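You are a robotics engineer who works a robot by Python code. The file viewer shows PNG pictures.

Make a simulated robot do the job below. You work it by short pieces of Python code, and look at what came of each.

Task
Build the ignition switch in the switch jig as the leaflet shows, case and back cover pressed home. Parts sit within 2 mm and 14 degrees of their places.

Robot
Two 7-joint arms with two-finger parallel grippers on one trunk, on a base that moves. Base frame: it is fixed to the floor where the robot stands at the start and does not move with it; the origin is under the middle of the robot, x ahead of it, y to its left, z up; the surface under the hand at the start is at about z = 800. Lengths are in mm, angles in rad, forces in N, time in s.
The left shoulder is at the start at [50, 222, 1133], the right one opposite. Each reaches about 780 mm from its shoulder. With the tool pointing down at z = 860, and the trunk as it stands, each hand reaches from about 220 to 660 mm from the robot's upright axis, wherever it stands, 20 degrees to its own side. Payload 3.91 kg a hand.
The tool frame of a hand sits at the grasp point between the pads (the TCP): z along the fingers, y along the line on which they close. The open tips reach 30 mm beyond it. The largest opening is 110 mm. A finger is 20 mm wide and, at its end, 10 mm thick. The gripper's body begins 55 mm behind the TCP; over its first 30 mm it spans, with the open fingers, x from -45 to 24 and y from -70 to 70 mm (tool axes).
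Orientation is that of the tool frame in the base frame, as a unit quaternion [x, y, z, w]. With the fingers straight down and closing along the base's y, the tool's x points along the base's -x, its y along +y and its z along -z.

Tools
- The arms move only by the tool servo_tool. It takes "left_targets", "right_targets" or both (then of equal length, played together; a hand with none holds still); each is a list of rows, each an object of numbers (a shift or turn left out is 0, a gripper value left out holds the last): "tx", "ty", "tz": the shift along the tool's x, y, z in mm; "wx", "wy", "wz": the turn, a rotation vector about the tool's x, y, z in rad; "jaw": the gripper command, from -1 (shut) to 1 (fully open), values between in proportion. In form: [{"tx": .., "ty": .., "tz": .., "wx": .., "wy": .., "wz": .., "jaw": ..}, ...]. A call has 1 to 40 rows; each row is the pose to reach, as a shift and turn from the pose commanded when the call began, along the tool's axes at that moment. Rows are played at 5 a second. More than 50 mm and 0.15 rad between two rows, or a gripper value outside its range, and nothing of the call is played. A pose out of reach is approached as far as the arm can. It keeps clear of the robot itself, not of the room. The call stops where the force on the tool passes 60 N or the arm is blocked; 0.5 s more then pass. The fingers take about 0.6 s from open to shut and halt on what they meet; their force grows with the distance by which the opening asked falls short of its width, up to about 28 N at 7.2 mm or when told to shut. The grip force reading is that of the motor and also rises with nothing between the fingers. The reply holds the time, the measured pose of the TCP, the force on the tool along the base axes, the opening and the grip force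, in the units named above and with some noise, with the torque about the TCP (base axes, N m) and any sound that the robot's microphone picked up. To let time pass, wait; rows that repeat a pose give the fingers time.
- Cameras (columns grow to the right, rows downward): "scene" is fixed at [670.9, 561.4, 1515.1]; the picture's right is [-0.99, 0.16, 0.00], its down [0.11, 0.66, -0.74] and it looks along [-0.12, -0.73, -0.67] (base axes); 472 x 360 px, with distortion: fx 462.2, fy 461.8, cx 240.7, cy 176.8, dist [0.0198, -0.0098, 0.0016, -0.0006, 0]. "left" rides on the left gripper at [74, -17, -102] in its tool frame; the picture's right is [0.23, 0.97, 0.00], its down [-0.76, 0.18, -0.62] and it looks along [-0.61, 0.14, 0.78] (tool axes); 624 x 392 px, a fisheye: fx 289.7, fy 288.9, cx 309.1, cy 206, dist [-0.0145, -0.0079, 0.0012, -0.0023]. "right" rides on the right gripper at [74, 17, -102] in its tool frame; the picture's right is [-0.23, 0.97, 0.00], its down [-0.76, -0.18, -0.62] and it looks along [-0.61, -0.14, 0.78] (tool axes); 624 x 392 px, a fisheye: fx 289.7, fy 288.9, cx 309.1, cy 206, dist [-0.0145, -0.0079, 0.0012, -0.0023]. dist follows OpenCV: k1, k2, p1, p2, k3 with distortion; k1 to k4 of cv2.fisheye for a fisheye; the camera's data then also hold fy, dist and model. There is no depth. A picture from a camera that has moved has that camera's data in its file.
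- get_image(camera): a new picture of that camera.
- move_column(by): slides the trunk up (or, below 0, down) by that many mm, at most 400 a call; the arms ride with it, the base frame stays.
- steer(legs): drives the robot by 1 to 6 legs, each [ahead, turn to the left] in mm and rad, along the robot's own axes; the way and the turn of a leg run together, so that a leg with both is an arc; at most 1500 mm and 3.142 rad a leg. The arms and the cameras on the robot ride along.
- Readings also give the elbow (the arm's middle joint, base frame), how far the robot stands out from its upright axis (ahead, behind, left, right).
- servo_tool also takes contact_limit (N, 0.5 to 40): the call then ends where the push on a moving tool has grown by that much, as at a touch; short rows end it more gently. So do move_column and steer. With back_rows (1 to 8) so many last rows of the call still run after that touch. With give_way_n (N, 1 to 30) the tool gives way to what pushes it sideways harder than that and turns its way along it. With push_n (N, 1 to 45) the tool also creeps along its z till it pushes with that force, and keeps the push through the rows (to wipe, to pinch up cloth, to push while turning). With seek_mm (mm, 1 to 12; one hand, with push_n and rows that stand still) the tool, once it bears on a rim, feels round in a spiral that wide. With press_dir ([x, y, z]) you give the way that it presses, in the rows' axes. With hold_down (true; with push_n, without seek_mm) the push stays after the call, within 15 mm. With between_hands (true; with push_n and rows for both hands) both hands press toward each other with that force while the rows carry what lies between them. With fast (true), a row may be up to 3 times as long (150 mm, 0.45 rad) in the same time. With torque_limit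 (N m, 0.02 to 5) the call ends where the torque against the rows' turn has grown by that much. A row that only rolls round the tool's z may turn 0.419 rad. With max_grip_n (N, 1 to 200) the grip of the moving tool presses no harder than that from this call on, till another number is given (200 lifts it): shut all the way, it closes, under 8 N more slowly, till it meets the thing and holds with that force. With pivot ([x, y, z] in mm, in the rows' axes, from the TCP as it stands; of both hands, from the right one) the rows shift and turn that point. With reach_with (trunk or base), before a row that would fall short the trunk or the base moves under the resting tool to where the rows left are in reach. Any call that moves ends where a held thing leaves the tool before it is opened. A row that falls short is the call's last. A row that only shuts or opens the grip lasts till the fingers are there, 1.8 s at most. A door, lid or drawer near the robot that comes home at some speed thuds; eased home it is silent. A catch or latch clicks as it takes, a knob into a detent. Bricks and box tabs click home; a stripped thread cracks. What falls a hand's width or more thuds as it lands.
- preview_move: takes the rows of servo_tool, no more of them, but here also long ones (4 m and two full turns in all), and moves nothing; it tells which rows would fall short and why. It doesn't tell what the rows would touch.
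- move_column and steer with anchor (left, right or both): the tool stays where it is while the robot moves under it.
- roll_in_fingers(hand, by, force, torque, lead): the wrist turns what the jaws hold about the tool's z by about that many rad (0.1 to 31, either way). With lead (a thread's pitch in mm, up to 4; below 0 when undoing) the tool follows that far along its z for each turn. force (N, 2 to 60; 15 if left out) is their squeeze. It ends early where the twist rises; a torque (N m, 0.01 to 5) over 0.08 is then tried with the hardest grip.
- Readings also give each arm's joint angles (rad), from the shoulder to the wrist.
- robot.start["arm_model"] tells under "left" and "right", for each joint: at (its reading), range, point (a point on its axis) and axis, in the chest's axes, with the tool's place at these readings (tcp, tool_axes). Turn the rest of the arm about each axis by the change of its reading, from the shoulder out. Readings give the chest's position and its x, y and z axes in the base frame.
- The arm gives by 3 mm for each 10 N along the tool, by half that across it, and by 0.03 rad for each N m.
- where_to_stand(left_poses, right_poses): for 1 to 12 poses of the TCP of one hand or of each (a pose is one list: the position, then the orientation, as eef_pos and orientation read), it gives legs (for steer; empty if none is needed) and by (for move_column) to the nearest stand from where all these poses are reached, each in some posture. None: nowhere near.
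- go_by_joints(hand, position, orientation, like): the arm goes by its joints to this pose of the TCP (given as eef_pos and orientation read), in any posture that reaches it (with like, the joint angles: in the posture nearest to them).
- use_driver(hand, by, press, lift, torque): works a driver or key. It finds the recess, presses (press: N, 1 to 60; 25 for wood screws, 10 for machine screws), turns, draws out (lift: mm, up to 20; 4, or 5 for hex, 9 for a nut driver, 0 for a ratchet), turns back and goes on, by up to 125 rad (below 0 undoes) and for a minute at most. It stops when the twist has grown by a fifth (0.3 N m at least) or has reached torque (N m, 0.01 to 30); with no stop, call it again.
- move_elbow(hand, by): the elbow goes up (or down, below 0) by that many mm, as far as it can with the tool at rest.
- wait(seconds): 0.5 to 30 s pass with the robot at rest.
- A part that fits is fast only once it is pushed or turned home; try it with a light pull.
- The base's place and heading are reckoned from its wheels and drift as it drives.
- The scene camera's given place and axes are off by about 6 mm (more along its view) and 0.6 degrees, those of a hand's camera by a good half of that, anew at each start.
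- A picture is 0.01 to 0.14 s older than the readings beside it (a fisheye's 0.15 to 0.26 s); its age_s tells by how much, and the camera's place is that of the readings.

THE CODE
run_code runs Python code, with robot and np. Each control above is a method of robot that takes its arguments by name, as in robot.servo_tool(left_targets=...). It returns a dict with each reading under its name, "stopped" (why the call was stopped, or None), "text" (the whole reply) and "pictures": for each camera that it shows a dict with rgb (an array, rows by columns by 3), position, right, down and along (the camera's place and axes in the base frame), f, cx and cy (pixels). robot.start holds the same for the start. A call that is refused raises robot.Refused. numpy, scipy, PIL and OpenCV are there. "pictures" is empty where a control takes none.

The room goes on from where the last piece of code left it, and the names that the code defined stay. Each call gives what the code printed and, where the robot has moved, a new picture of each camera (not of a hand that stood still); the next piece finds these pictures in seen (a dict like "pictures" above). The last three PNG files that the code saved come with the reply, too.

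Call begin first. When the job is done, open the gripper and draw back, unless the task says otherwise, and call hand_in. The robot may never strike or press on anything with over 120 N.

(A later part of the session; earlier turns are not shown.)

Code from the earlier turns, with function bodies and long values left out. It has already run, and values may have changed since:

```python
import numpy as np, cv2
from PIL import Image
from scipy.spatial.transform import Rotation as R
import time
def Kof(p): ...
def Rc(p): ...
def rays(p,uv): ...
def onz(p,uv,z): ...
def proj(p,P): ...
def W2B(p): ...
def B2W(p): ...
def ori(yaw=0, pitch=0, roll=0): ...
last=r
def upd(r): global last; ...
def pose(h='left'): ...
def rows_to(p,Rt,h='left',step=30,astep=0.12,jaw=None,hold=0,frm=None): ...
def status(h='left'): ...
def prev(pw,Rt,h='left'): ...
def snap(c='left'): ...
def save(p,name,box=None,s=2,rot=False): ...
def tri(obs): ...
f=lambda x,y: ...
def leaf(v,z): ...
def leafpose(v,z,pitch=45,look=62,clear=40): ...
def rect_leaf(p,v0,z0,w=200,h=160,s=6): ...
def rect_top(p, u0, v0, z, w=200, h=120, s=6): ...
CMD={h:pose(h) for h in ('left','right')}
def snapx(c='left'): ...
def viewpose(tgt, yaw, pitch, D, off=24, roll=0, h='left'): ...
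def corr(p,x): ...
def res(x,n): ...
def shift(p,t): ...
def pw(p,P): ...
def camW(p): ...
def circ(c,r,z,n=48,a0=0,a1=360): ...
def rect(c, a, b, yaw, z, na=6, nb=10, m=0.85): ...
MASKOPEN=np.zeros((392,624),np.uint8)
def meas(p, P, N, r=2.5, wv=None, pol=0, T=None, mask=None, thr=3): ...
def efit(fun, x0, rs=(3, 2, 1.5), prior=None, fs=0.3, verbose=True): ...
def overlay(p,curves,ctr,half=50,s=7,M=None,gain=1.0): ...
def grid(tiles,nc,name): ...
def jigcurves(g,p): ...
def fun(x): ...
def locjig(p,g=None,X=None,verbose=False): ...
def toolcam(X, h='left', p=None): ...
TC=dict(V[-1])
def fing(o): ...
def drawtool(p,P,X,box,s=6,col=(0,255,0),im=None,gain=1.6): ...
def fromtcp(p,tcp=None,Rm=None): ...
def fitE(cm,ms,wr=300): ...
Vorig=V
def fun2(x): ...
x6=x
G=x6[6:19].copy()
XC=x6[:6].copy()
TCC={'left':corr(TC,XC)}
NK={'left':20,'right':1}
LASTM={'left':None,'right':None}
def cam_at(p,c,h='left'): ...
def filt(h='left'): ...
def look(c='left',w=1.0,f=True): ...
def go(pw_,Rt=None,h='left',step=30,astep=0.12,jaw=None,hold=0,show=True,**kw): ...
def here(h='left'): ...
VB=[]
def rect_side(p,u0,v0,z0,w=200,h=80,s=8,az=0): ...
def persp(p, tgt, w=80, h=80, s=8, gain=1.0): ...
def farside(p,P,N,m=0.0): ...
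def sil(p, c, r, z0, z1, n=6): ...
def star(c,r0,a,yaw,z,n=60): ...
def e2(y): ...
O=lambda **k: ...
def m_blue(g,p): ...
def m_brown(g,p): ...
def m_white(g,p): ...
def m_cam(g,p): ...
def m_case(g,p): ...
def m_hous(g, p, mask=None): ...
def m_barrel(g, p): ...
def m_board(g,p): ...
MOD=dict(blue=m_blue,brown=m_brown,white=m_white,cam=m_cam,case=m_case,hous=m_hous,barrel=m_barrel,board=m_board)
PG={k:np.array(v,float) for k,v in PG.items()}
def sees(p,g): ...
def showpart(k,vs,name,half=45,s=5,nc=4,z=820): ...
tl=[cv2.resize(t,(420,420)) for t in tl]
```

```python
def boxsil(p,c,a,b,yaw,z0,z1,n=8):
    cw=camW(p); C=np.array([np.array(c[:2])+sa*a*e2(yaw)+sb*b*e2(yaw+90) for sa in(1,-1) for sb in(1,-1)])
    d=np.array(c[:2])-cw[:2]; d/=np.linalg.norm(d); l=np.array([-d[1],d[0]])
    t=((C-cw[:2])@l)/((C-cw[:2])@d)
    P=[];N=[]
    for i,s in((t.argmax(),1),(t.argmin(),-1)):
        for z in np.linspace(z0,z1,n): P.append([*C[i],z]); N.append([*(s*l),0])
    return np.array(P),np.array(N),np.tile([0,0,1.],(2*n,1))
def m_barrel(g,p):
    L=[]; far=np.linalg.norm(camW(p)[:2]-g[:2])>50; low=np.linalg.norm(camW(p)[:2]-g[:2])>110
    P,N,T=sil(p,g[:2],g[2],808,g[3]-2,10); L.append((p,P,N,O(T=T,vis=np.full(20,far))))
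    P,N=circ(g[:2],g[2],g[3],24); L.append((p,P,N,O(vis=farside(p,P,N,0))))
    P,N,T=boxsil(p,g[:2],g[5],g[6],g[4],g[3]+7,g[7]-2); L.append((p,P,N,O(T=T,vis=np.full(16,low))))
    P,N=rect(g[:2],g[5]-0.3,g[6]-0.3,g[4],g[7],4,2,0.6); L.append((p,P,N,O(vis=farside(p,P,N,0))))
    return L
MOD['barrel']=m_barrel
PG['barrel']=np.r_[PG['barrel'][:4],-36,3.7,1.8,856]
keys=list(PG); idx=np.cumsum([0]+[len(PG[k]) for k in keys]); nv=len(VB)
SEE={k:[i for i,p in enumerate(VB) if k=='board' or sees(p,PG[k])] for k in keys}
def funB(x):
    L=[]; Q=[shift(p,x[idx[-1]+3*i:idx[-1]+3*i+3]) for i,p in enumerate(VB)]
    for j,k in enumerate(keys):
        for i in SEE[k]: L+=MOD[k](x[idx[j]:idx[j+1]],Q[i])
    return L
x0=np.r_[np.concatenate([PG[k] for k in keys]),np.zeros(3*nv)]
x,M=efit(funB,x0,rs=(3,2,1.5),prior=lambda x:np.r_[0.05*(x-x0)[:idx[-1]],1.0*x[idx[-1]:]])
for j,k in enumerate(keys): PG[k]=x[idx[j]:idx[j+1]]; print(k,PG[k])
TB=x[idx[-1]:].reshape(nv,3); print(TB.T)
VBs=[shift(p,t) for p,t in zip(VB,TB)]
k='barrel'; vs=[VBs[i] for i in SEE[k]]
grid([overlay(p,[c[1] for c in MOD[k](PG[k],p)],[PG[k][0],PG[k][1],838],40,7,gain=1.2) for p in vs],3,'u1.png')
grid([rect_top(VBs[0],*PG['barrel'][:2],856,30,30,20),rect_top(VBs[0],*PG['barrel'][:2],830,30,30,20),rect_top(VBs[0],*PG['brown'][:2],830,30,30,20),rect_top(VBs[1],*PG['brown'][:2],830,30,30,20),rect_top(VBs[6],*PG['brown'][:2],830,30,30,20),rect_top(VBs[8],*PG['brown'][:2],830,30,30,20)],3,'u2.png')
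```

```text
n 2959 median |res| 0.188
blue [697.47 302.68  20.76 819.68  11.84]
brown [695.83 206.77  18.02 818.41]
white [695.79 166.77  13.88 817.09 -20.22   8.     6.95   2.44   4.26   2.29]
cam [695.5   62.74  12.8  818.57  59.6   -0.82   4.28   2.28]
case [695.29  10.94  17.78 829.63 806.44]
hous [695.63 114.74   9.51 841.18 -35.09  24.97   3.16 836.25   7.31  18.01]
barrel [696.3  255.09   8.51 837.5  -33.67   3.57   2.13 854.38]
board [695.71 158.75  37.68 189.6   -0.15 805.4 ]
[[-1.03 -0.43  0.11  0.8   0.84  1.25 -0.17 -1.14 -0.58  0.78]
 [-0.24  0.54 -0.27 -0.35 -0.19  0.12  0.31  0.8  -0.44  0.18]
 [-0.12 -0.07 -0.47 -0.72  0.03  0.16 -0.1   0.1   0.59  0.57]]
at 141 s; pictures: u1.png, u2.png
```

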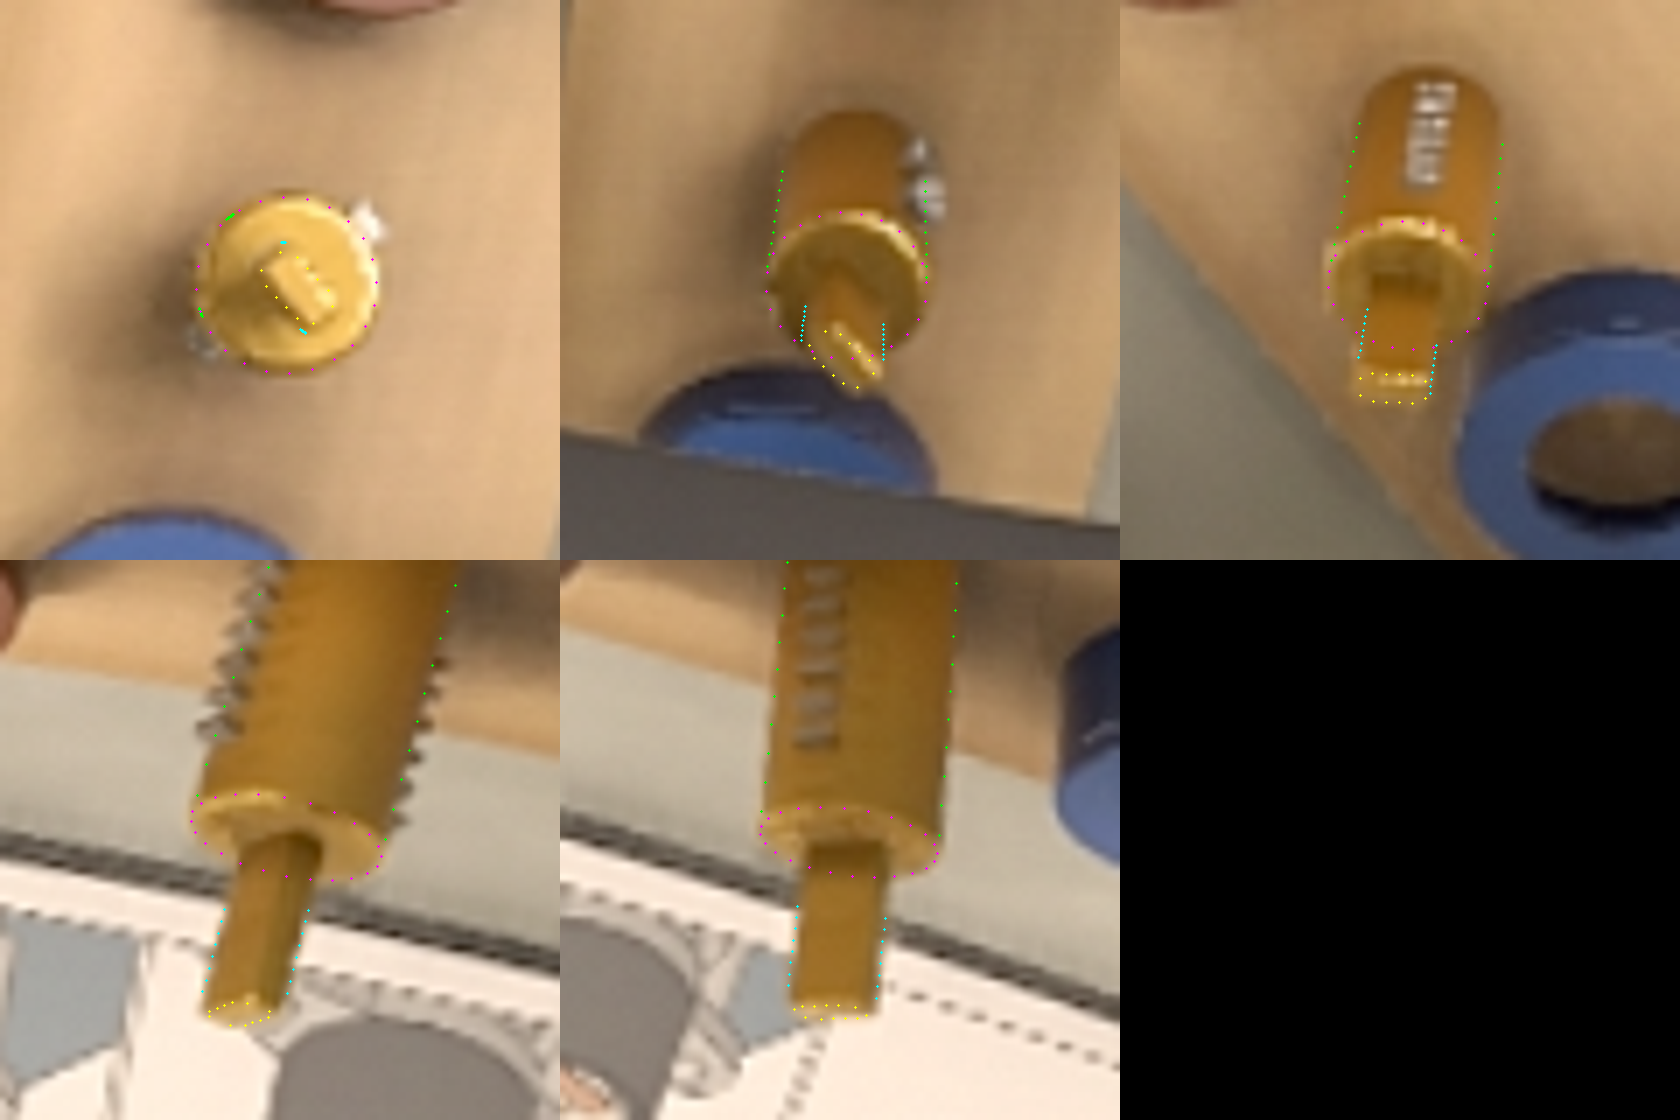

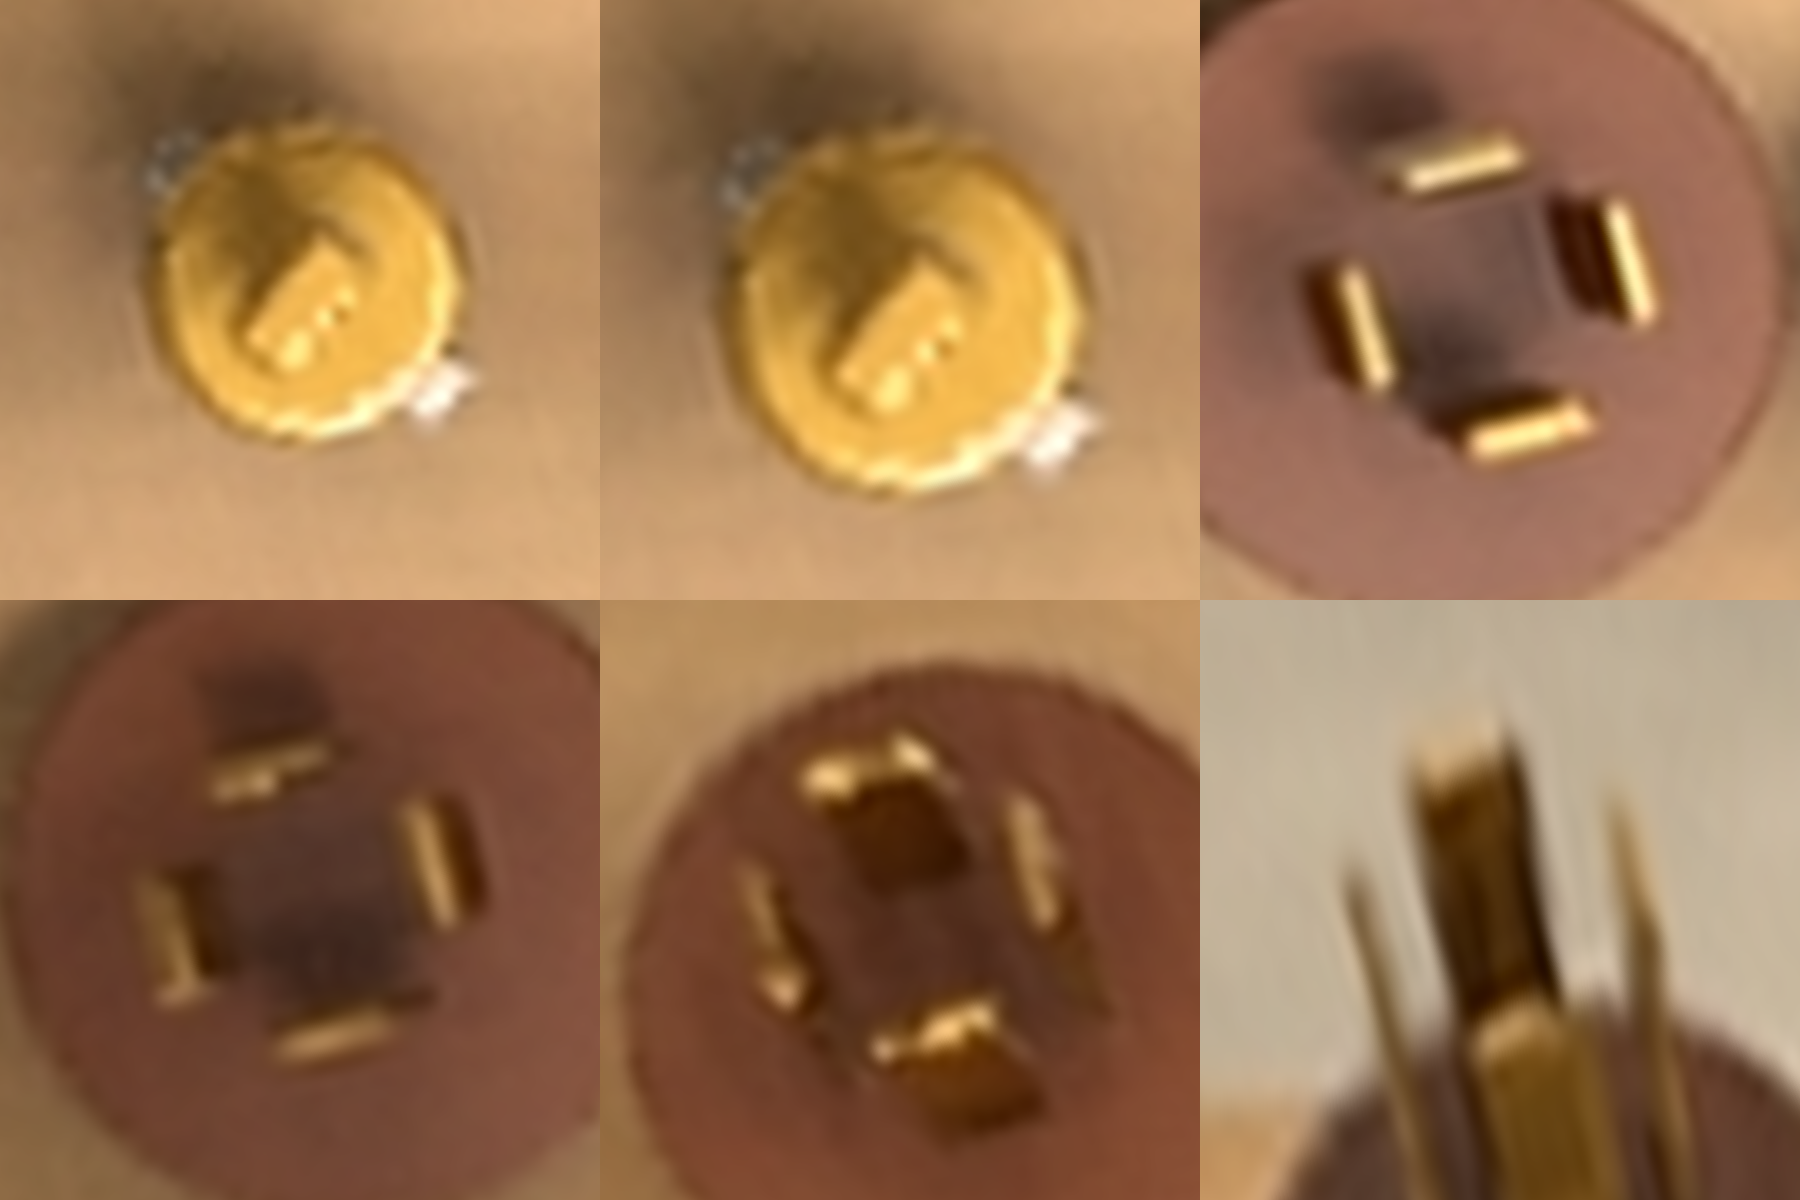

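```python
from scipy.sparse import lil_matrix
VJ=[cam_at(p,p['cmd']) for p in Vorig]
nj=len(VJ); o1=6; o2=o1+13; o3=o2+idx[-1]; o4=o3+3*nj
def funA(x):
    L=[]
    for i,p in enumerate(VJ): L+=jigcurves(x[o1:o2],shift(corr(p,x[:6]),x[o3+3*i:o3+3*i+3]))
    Q=[shift(corr(p,x[:6]),x[o4+3*i:o4+3*i+3]) for i,p in enumerate(VB)]
    for j,k in enumerate(keys):
        for i in SEE[k]: L+=MOD[k](x[o2+idx[j]:o2+idx[j+1]],Q[i])
    return L
x0=np.r_[np.zeros(6),G,np.concatenate([PG[k] for k in keys]),x6[19:],TB.ravel()]
t0=time.time()
x,M=efit(funA,x0,rs=(2,1.5),prior=lambda x:np.r_[0.05*(x-x0)[o2:o3],0.7*x[o3:]])
print(time.time()-t0)
print(x[:3],np.degrees(x[3:6]),x[o1:o2])
for j,k in enumerate(keys): print(k,x[o2+idx[j]:o2+idx[j+1]])
print(x[o3:o4].reshape(-1,3).T,'\n',x[o4:].reshape(-1,3).T, x[o3:].std())
xa=x
```

```text
n 5048 median |res| 0.157
61.541250228881836
[0.6  0.88 0.71] [-0.21  0.23 -0.25] [525.49 160.27  -0.46  39.66  54.62 809.59 -31.86   5.1   28.08 525.61 160.35  19.81 825.38]
blue [698.3  302.54  20.7  820.03  11.79]
brown [696.19 206.87  17.97 818.49]
white [695.95 166.89  13.84 817.03 -20.54   7.99   6.93   2.43   4.24   2.29]
cam [695.13  63.1   12.81 818.16  59.26  -0.82   4.27   2.27]
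case [694.66  11.31  17.81 829.09 805.98]
hous [695.48 115.01   9.48 841.03 -35.4   24.93   3.15 836.18   7.3   17.99]
barrel [696.83 254.99   8.49 837.71 -35.68   3.64   1.99 854.64]
board [695.88 159.1   37.65 189.48  -0.45 805.11]
[[ 0.3   0.72  0.49 -0.28 -0.64  0.18  0.42  0.19  0.22 -0.53 -0.3  -0.6  -0.06  0.05  0.03  0.37 -0.23 -0.25 -0.07 -0.06]
 [-0.13  0.28  0.51 -0.06  0.43  0.04 -0.53 -0.04  0.27 -0.54  0.01 -0.33 -0.66 -0.12  0.21 -0.57  0.97 -0.4   0.26  0.44]
 [-0.42 -0.66  0.07 -0.89 -0.37 -0.15  0.13  0.73 -0.46  0.71  0.24  0.51  0.08 -0.19 -0.15  0.07  0.3   0.23  0.31 -0.25]] 
 [[-0.26 -0.13 -0.03  0.29 -0.05  1.01  0.17 -0.47 -0.41  0.3 ]
 [-0.37  0.48 -0.13 -0.18 -0.15  0.29  0.22  0.31 -0.72  0.07]
 [ 0.03 -0.1  -0.54 -0.59  0.23  0.11  0.18  0.07  0.27 -0.02]] 0.3856821100586963
at 141 s; pictures: none, as the robot has not moved
```

```python
TCC['left']=corr(TCC['left'],xa[:6]); G=xa[o1:o2].copy()
for j,k in enumerate(keys): PG[k]=xa[o2+idx[j]:o2+idx[j+1]].copy()
print(TCC['left']['position'])
JC=np.array([525.55,160.31]); JY=G[2]
def jaw(mm): return float(np.clip(mm/55-1,-1,1))
def locpart(p,k,rs=(3,2,1.5),verbose=True):
    # shift of the part against the believed camera place
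    t,M=efit(lambda t:MOD[k](PG[k],shift(p,-t)),np.zeros(3),rs=rs,prior=lambda t:np.array([.1,.1,1.0])*t,verbose=verbose)
    return t
go([640,110,940],ori(20,15),show=False)
h=PG['hous']
go([h[0],h[1],930],ori(144.6,0),jaw=jaw(64)); p=look()
print(last['left_joint angles'])
go([h[0],h[1],885],ori(144.6,0)); p=look()
t=locpart(p,'hous'); print(t)
Image.fromarray(overlay(shift(p,-t),[c[1] for c in m_hous(h,p)],[h[0],h[1],836],90,5)).save('u1.png')
```

```text
[  80.07  -17.22 -103.62]
left W [696.22 115.03 930.2 ] yaw/roll/pitch [144.77   0.26  -0.  ] F [0.  0.  0.1] M [0.03 0.01 0.02] open 63.7 grip 0.0 stop: None t 146.9
[1.381, 0.194, -1.227, 1.047, -1.888, 1.737, 0.182]
left W [695.46 115.09 885.3 ] yaw/roll/pitch [144.62   0.05   0.1 ] F [-0.38  0.19 -0.9 ] M [-0.   -0.02  0.01] open 63.7 grip 0.0 stop: None t 148.7
n 90 median |res| 0.267
[0.22 0.4  0.95]
at 150 s; pictures: scene, left, u1.png
```

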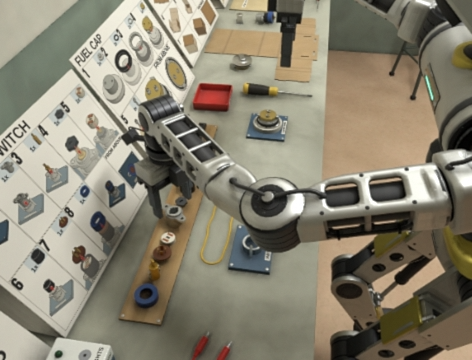

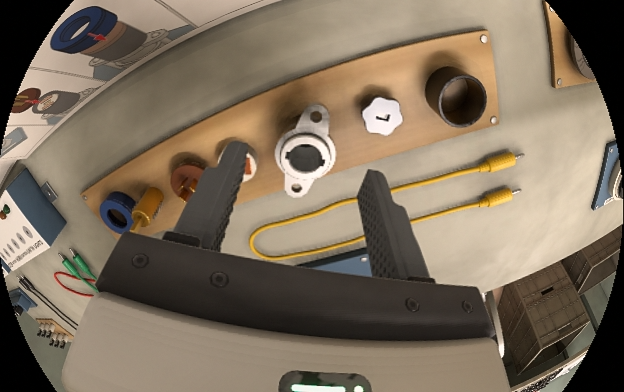

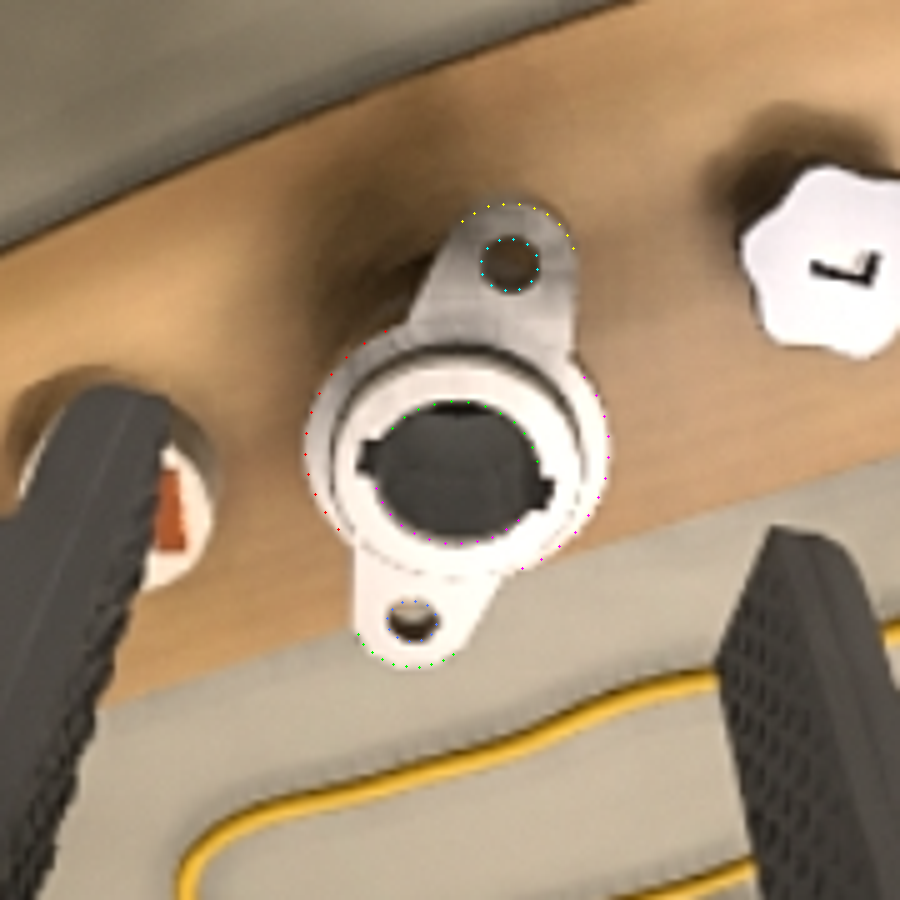

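```python
def mkmask(o,h='left'):
    m=np.zeros((392,624),np.uint8)
    cv2.fillPoly(m,[np.array([(0,392),(60,300),(80,255),(95,222),(125,228),(168,240),(300,256),(415,273),(490,282),(520,392)])],1)
    for s in(1,-1):
        for zs,th in(((30.5,5),13),((12,-55),22)):
            P=np.array([[x_,s*y_,z] for x_ in(-10.5,10.5) for y_ in(o/2+0.3,o/2+th) for z in np.linspace(*zs,6)])
            cv2.fillConvexPoly(m,cv2.convexHull(np.round(proj(TCC[h],P)).astype(np.int32)),1)
    return m
def setmask(p):
    MASKOPEN[:]=mkmask(p['open'])
def grip(j=-1,n=5,**kw):
    r=go(here(),jaw=j,hold=n,**kw); return r
go([h[0],h[1],856],step=10)
p=look(); setmask(p); print(locpart(p,'hous'))
r=go(here(),jaw=jaw(40),hold=2)
r=grip(-1,6,max_grip_n=28)
p=look(); setmask(p); t=locpart(p,'hous'); print(t)
Image.fromarray(overlay(shift(p,-t),[c[1] for c in m_hous(h,p)],[h[0],h[1],836],90,5)).save('u1.png')
```

```text
left W [695.74 114.55 856.1 ] yaw/roll/pitch [144.47   0.05   0.1 ] F [ 0.13 -0.06  0.5 ] M [ 0.01  0.01 -0.02] open 63.7 grip 0.1 stop: None t 150.6
n 69 median |res| 0.37
[0.29 0.55 0.6 ]
left W [695.74 114.24 856.  ] yaw/roll/pitch [144.47   0.05   0.1 ] F [-0.95  0.63 -0.8 ] M [0.02 0.02 0.  ] open 39.6 grip 0.1 stop: None t 152.6
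left W [695.65 114.21 856.  ] yaw/roll/pitch [144.47   0.05   0.1 ] F [-0.48  0.79 -0.1 ] M [0.03 0.03 0.  ] open 28.8 grip 28.1 stop: None t 154.4
n 55 median |res| 0.382
[-0.05  0.15  0.61]
at 155 s; pictures: scene, left, u1.png
```

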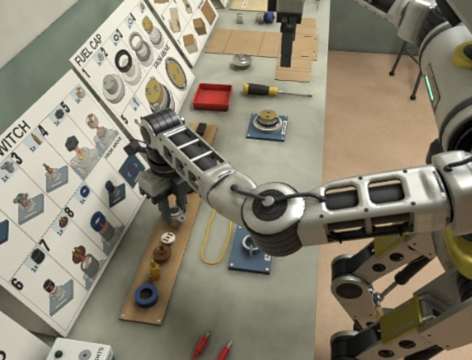

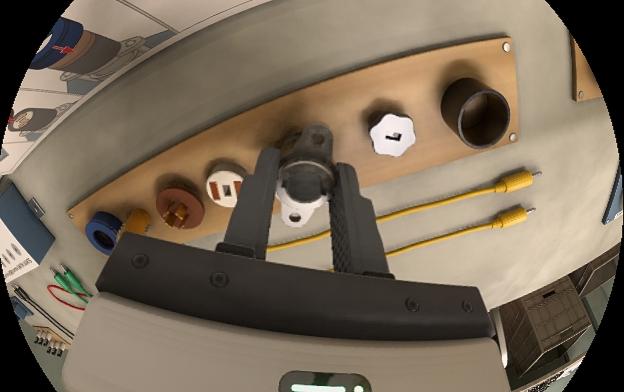

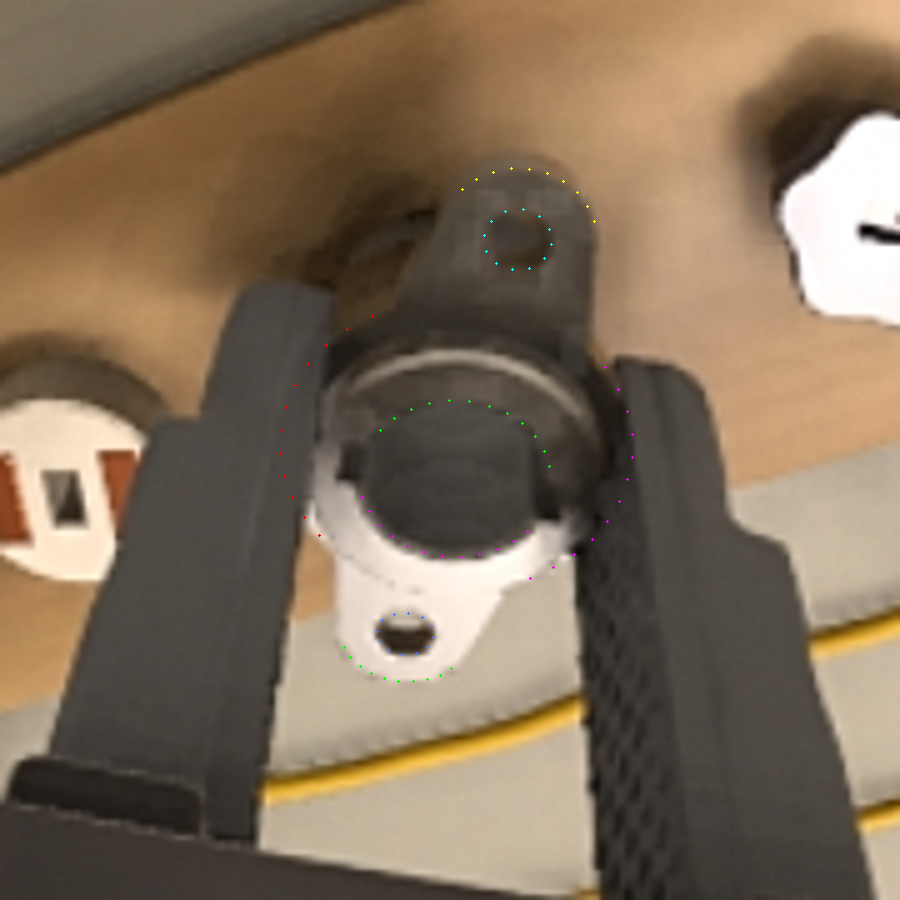

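```python
go([h[0],h[1],866],step=5); p=look(); setmask(p)
print(locpart(shift(p,[0,0,-10]),'hous'))
go([h[0],h[1],925],step=20)
go([JC[0],JC[1],925],ori(90+JY,0),step=25,astep=0.1)
go([JC[0],JC[1],900],step=10)
p=look(); setmask(p)
def locjig(p,ring=True,verbose=True):
    t,M=efit(lambda t:jigcurves(G,shift(p,t))[:3 if ring else 2],np.zeros(3),rs=(4,2,1.5),prior=lambda t:0.3*t,verbose=verbose)
    return t
t=locjig(p,False); print('cam shift',t); q=shift(p,t)
def fit_hous(q,z):
    def mk(x):
        g=h.copy(); g[:2]=x[:2]; g[4]=x[2]; g[3]+=x[3]-h[7]; g[7]=x[3]; return g
    x0=np.array([JC[0],JC[1],90+JY,z])
    x,M=efit(lambda x:m_hous(mk(x),q),x0,rs=(3,2,1.5),prior=lambda x:(x-x0)*[.05,.05,.05,1.5])
    return x,mk(x)
x,g=fit_hous(q,900-856+h[7]+0.6+t[2]); print(x)
Image.fromarray(overlay(q,[c[1] for c in m_hous(g,q)+jigcurves(G,q)],[JC[0],JC[1],850],110,5,gain=1.3)).save('u1.png')
```

```text
left W [694.29 114.49 866.  ] yaw/roll/pitch [144.62   0.05   0.1 ] F [-0.19 -0.06 -1.1 ] M [-0.02  0.02 -0.01] open 28.8 grip 28.1 stop: None t 156.5
n 60 median |res| 0.41
[ 0.45 -0.2   1.46]
left W [695.9  114.71 924.6 ] yaw/roll/pitch [144.47   0.1   -0.05] F [-0.13 -0.25 -0.6 ] M [-0.02 -0.02  0.01] open 28.8 grip 28.5 stop: None t 158.4
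left W [525.78 159.22 924.8 ] yaw/roll/pitch [89.66 -0.19 -0.13] F [ 0.   0.  -1.1] M [ 0.01 -0.02  0.02] open 28.8 grip 28.3 stop: None t 160.8
left W [525.02 160.55 900.6 ] yaw/roll/pitch [89.82 -0.25 -0.04] F [ 0.06  0.13 -0.4 ] M [ 0.07 -0.01  0.01] open 28.8 grip 28.3 stop: None t 161.7
n 50 median |res| 0.08
cam shift [ 0.02 -0.13 -0.27]
n 57 median |res| 0.308
[525.6  160.95  89.42 879.31]
at 163 s; pictures: scene, left, u1.png
```

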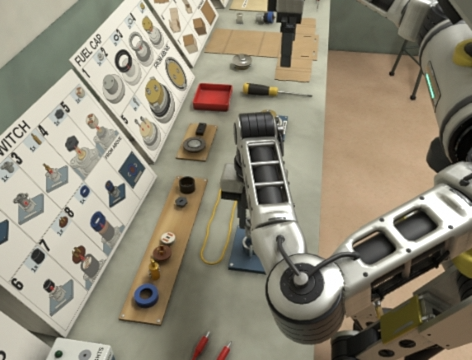

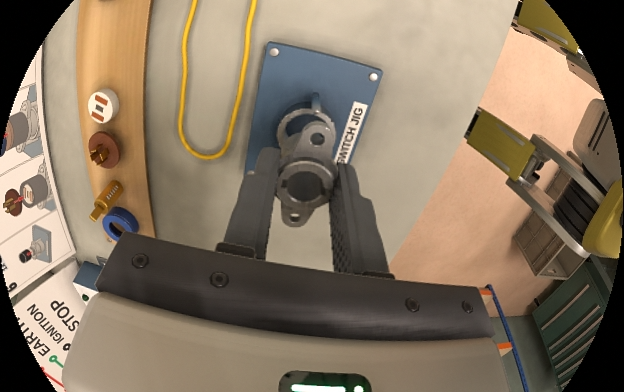

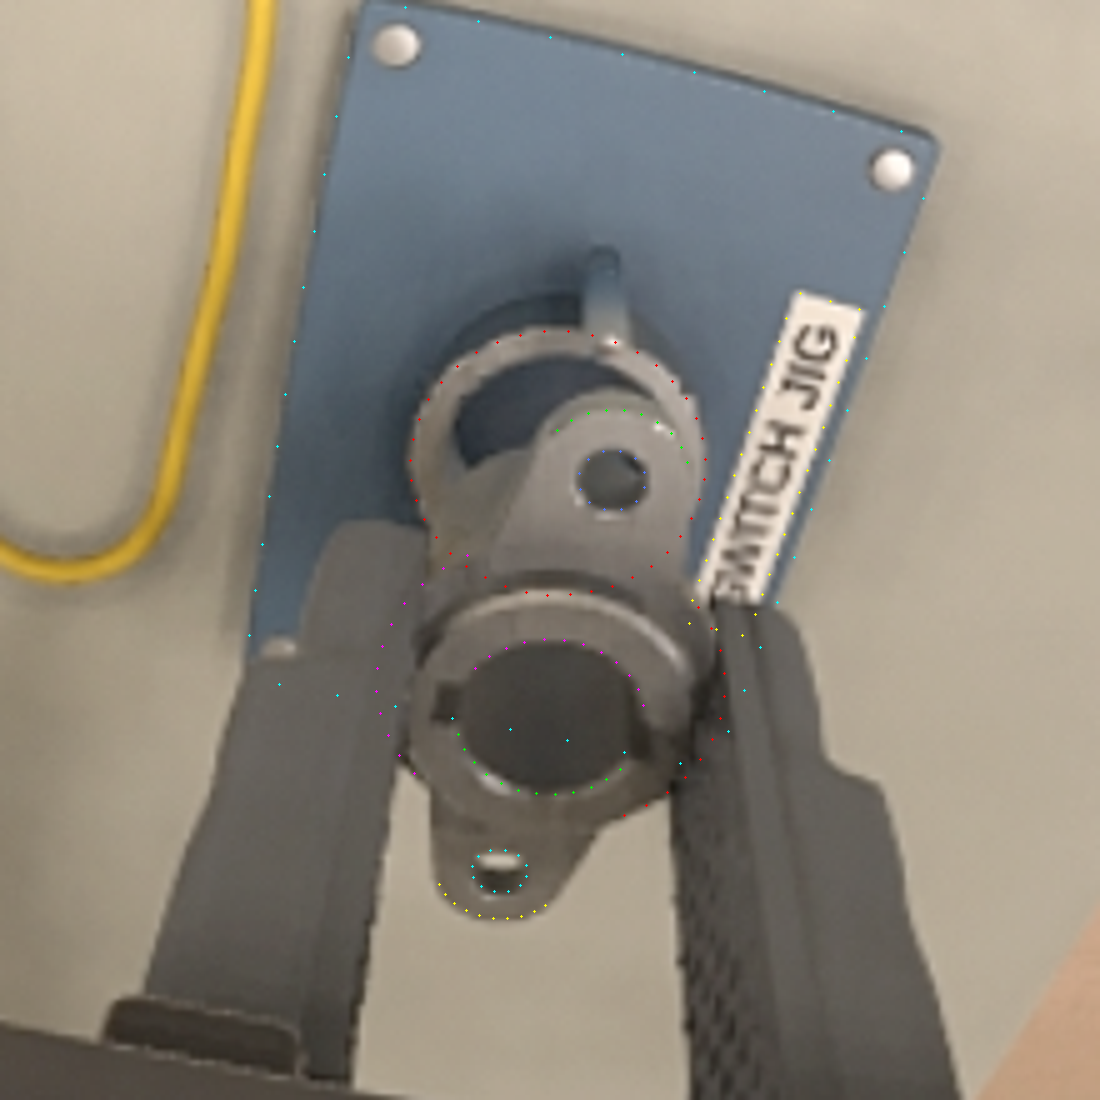

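```python
def mf():
    for l in last['text'].split('\n'):
        if l.startswith('left_mean force'): return B2W(eval(l.split(':')[1]))
def stepz(zs,uv=None,lim=4,w=0.8,**kw):
    for z in zs:
        c=here(); tgt=[c[0],c[1],z] if uv is None else [uv[0],uv[1],z]
        r=go(tgt,step=1.5,show=False,contact_limit=lim,**kw)
        upd(robot.wait(seconds=w)); print('z',z,'meas',B2W(pose()[0]),'F',mf(),'M',B2W(last['left_moment']),'open',last['left_opening'],r['stopped'])
        if r['stopped'] or abs(mf()[2])>lim: break
go([JC[0],JC[1]-0.25,881],step=6)
p=look(); setmask(p); F0=mf(); print(F0)
t=locjig(p,False); print('cam shift',t); q=shift(p,t)
x,g=fit_hous(q,881-856+h[7]+t[2]); print(x)
stepz([877,874,870,866,863,861.5,860.5,859.5])
p=look(f=False); save(p,'u1.png',(210,70,410,260),5)
```

```text
left W [526.04 159.41 880.9 ] yaw/roll/pitch [89.82 -0.32  0.05] F [ 0.16 -0.79 -1.6 ] M [ 0.03  0.03 -0.04] open 28.8 grip 28.3 stop: None t 163.8
[ 0.03 -0.05 -0.79]
n 41 median |res| 0.055
cam shift [ 0.08 -0.86 -0.09]
n 57 median |res| 0.272
[525.69 159.9   89.25 860.5 ]
z 877 meas [525.78 159.85 876.3 ] F [-0.1   0.09 -1.02] M [ 0.   -0.01 -0.01] open 28.8 None
z 874 meas [525.5  159.44 874.5 ] F [-0.17  0.15 -0.85] M [-0.01 -0.01 -0.01] open 28.8 None
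z 870 meas [524.55 159.44 870.4 ] F [ 0.11  0.05 -1.22] M [-0.01 -0.    0.  ] open 28.8 None
z 866 meas [525.02 159.92 865.  ] F [-0.02  0.1  -1.23] M [ 0.04  0.01 -0.01] open 28.8 None
z 863 meas [525.15 159.54 863.4 ] F [-0.07 -0.04 -1.3 ] M [ 0.01  0.03 -0.02] open 28.8 None
z 861.5 meas [525.02 160.86 862.2 ] F [ 0.05  0.32 -0.92] M [ 0.02 -0.03  0.  ] open 28.8 None
z 860.5 meas [525.02 159.92 860.9 ] F [ 0.06 -0.19 -1.08] M [-0.01 -0.04 -0.03] open 28.8 None
z 859.5 meas [525.12 159.95 860.8 ] F [ 0.24  0.09 -0.51] M [ 0.03 -0.04 -0.06] open 28.8 None
at 178 s; pictures: scene, left, u1.png
```

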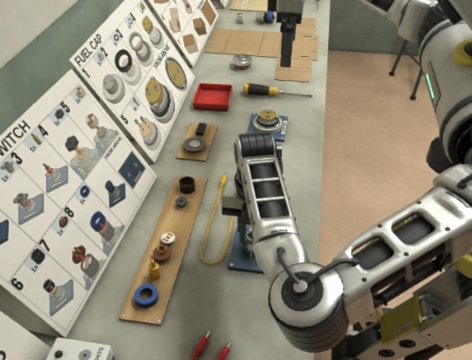

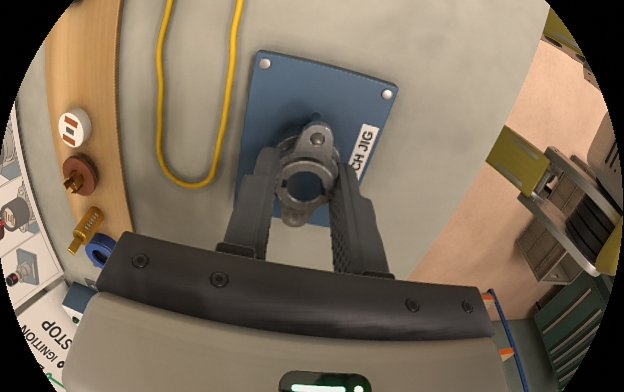

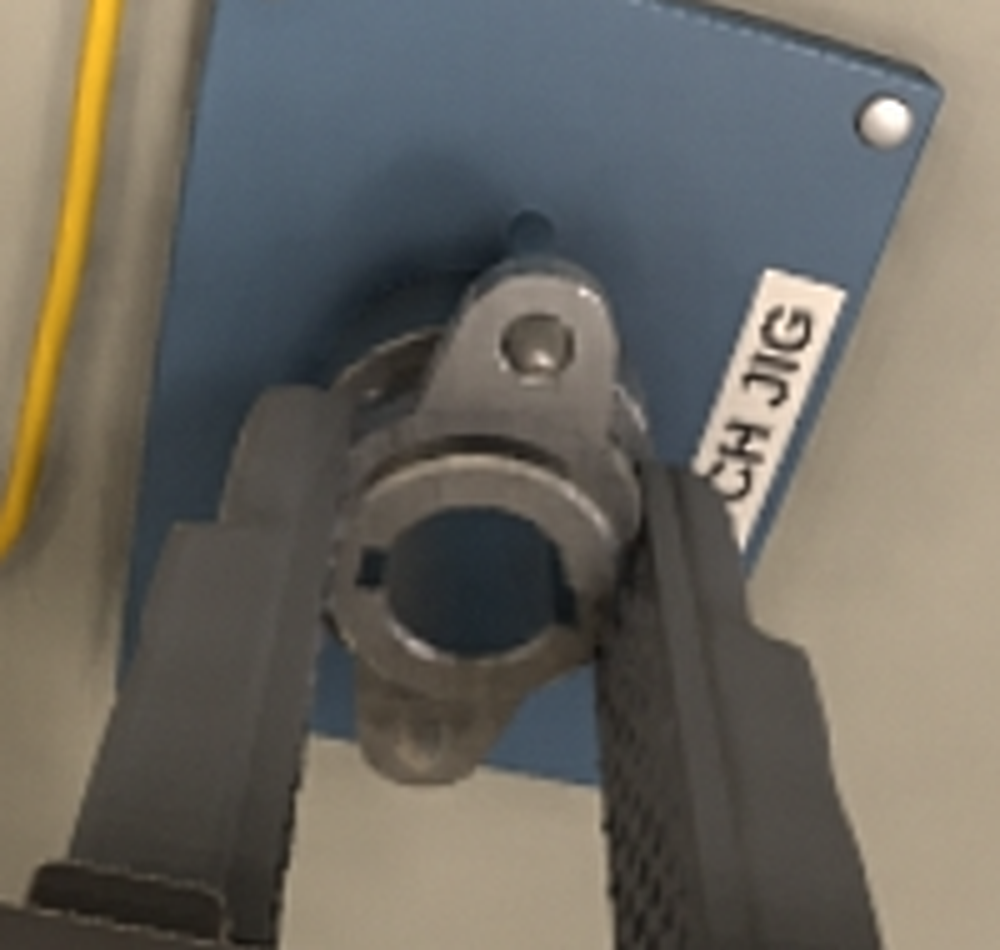

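```python
stepz([858.7,858.0],lim=6)
p=look(f=False); t=locjig(p,False); print('cam shift',t); q=shift(p,t); print(fit_hous(q,840.6)[0])
```

```text
z 858.7 meas [525.15 159.85 860.8 ] F [-0.   -0.28  2.41] M [0.01 0.03 0.02] open 28.8 None
z 858.0 meas [525.15 159.85 860.7 ] F [-0.24  0.4   4.71] M [0.03 0.09 0.01] open 28.8 None
n 38 median |res| 0.154
cam shift [-0.03 -0.64  2.04]
n 60 median |res| 0.431
[525.8  160.5   88.13 838.78]
at 182 s; pictures: scene
```

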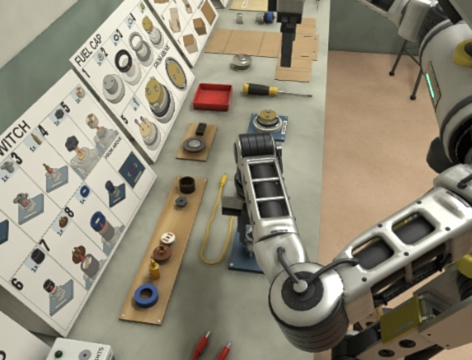

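```python
c=here(); go([c[0],c[1],859.3]); go(here(),jaw=jaw(56),hold=4)
go([c[0],c[1],900],step=10); go(here(),jaw=1,hold=2)
def survey(tgt,views,lowlim,h='left'):
    out=[]
    for yaw,pitch,D,off in views:
        t,Rt,low=viewpose(tgt,yaw,pitch,D,off)
        if low<lowlim: t[2]+=lowlim-low
        go(t,Rt,hold=1,show=False); p=look(); setmask(p)
        s=locjig(p,False,False); print('view',yaw,pitch,'shift',s); out.append(shift(p,s))
    return out
VH=survey([*JC,840],[(90,-20,185,24),(90,5,185,28),(20,5,185,28)],862)
g0=h.copy(); g0[:2]=JC; g0[4]=90; g0[3]+=4.5; g0[7]+=4.5
free=[0,1,3,4,7]
def mk(x):
    g=g0.copy(); g[free]=x; return g
x,M=efit(lambda x:sum([m_hous(mk(x),p) for p in VH],[]),g0[free]); GH=mk(x); print(GH)
grid([overlay(p,[c[1] for c in m_hous(GH,p)],[*JC,835],75,4,gain=1.3) for p in VH],3,'u1.png')
```

```text
left W [525.15 159.85 860.7 ] yaw/roll/pitch [89.82 -0.16  0.03] F [-0.03  0.41  1.7 ] M [0.04 0.03 0.  ] open 28.8 grip 28.3 stop: None t 182.0
left W [525.94 160.01 859.2 ] yaw/roll/pitch [89.82 -0.16  0.03] F [ 0.38  0.44 -0.8 ] M [0.01 0.01 0.06] open 55.8 grip 0.1 stop: None t 183.4
left W [526.48 160.3  899.6 ] yaw/roll/pitch [89.82 -0.16  0.03] F [0.32 0.   0.4 ] M [-0.04 -0.01  0.05] open 55.8 grip 0.1 stop: None t 184.8
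left W [526.51 160.21 899.2 ] yaw/roll/pitch [89.56 -0.32  0.05] F [-0.13  0.06 -0.7 ] M [-0.02  0.02  0.02] open 109.9 grip 0.1 stop: None t 186.0
view 90 -20 shift [-0.63  0.37 -1.  ]
view 90 5 shift [-0.08 -0.49 -0.47]
view 20 5 shift [0.3  0.09 0.09]
n 239 median |res| 0.329
[525.72 160.03   9.48 844.9   89.69  24.93   3.15 840.43   7.3   17.99]
at 194 s; pictures: scene, left, u1.png
```

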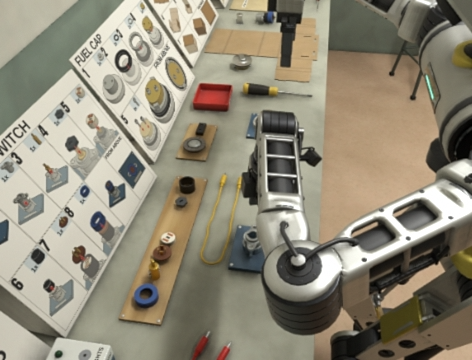

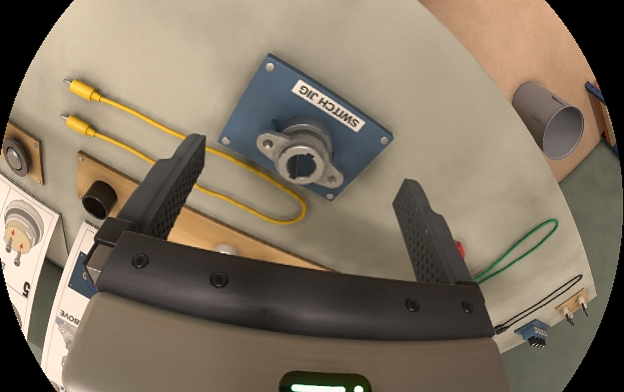

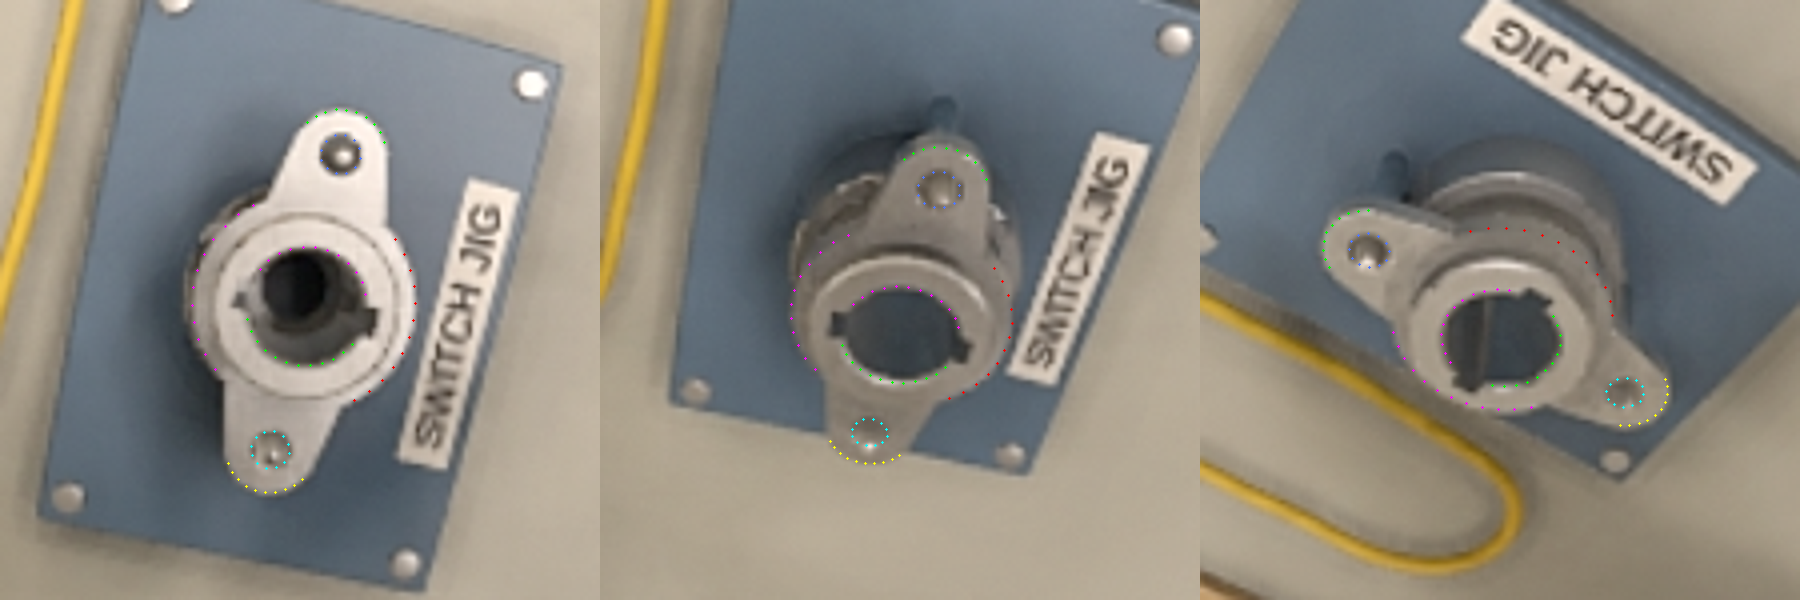

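```python
b=PG['barrel']
go([560,170,935],ori(45,0),show=False)
go([b[0],b[1],935],ori(b[4]+180,0),jaw=jaw(30)); p=look(); print(last['left_joint angles'])
go([b[0],b[1],895],step=10); p=look(); setmask(p)
def locboard(p,ks,verbose=True):
    t,M=efit(lambda t:sum([MOD[k](PG[k],shift(p,-t)) for k in ks],[]),np.zeros(3),rs=(3,2,1.5),prior=lambda t:np.array([.1,.1,1.0])*t,verbose=verbose)
    return t
print(locpart(p,'barrel'),locboard(p,['barrel','blue','brown','white','board']))
t=locboard(p,['barrel','blue','brown','white','board'])
Image.fromarray(overlay(shift(p,-t),[c[1] for k in['barrel','blue','brown'] for c in MOD[k](PG[k],p)],[b[0],b[1],836],90,5)).save('u1.png')
```

```text
left W [696.49 255.15 935.2 ] yaw/roll/pitch [144.36   0.     0.26] F [-0.66 -0.54  0.8 ] M [-0.04  0.02  0.04] open 29.8 grip 0.0 stop: None t 198.6
[1.422, 0.548, -1.318, 1.197, -1.754, 1.691, 0.005]
left W [696.11 255.02 894.5 ] yaw/roll/pitch [144.21   0.     0.26] F [-0.79 -0.48  0.  ] M [ 0.03  0.02 -0.01] open 29.8 grip 0.0 stop: None t 201.0
n 37 median |res| 0.183
n 230 median |res| 0.252
[ 0.62 -0.   -0.15] [-0.03  0.37 -0.22]
n 230 median |res| 0.252
at 202 s; pictures: scene, left, u1.png
```

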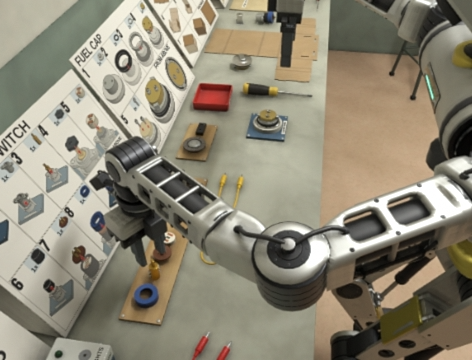

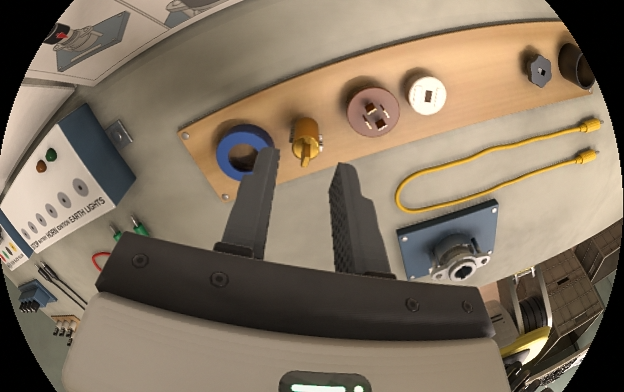

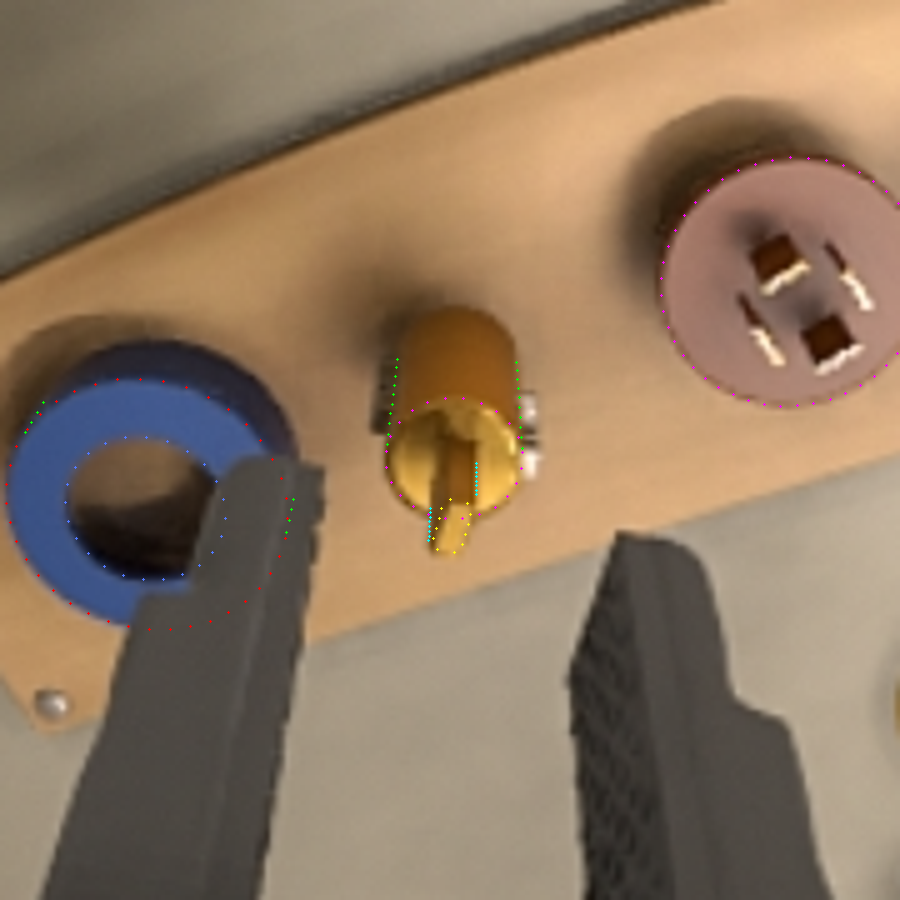

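```python
go([b[0]+0.2,b[1]+0.2,871.5],step=6,jaw=jaw(20)); p=look(); setmask(p)
print(locboard(p,['barrel','blue','brown','white','board']))
def closeslow(o0,o1,n=8,final=-1,h='left',**kw):
    rows=[dict(jaw=jaw(o)) for o in np.linspace(o0,o1,n)]+[dict(jaw=final)]*4
    r=upd(robot.servo_tool(**{h+'_targets':rows},**kw)); status(h); return r
pb0=p
closeslow(16,0,8)
p=look(); setmask(p); pb1=p
grid([overlay(q,[c[1] for k in['barrel'] for c in MOD[k](PG[k],q)],[b[0],b[1],830],55,7,gain=1.3) for q in(pb0,pb1)],2,'u1.png')
```

```text
left W [696.33 255.31 872.5 ] yaw/roll/pitch [144.21   0.     0.26] F [ 0.03 -0.09 -0.5 ] M [ 0.01 -0.03  0.04] open 19.7 grip 0.0 stop: None t 203.1
n 232 median |res| 0.275
[-0.32  0.38  0.22]
left W [696.27 255.5  872.6 ] yaw/roll/pitch [144.21   0.     0.26] F [ 0.66  0.22 -1.2 ] M [ 0.01 -0.01 -0.02] open 3.8 grip 5.7 stop: None t 212.1
at 213 s; pictures: scene, left, u1.png
```

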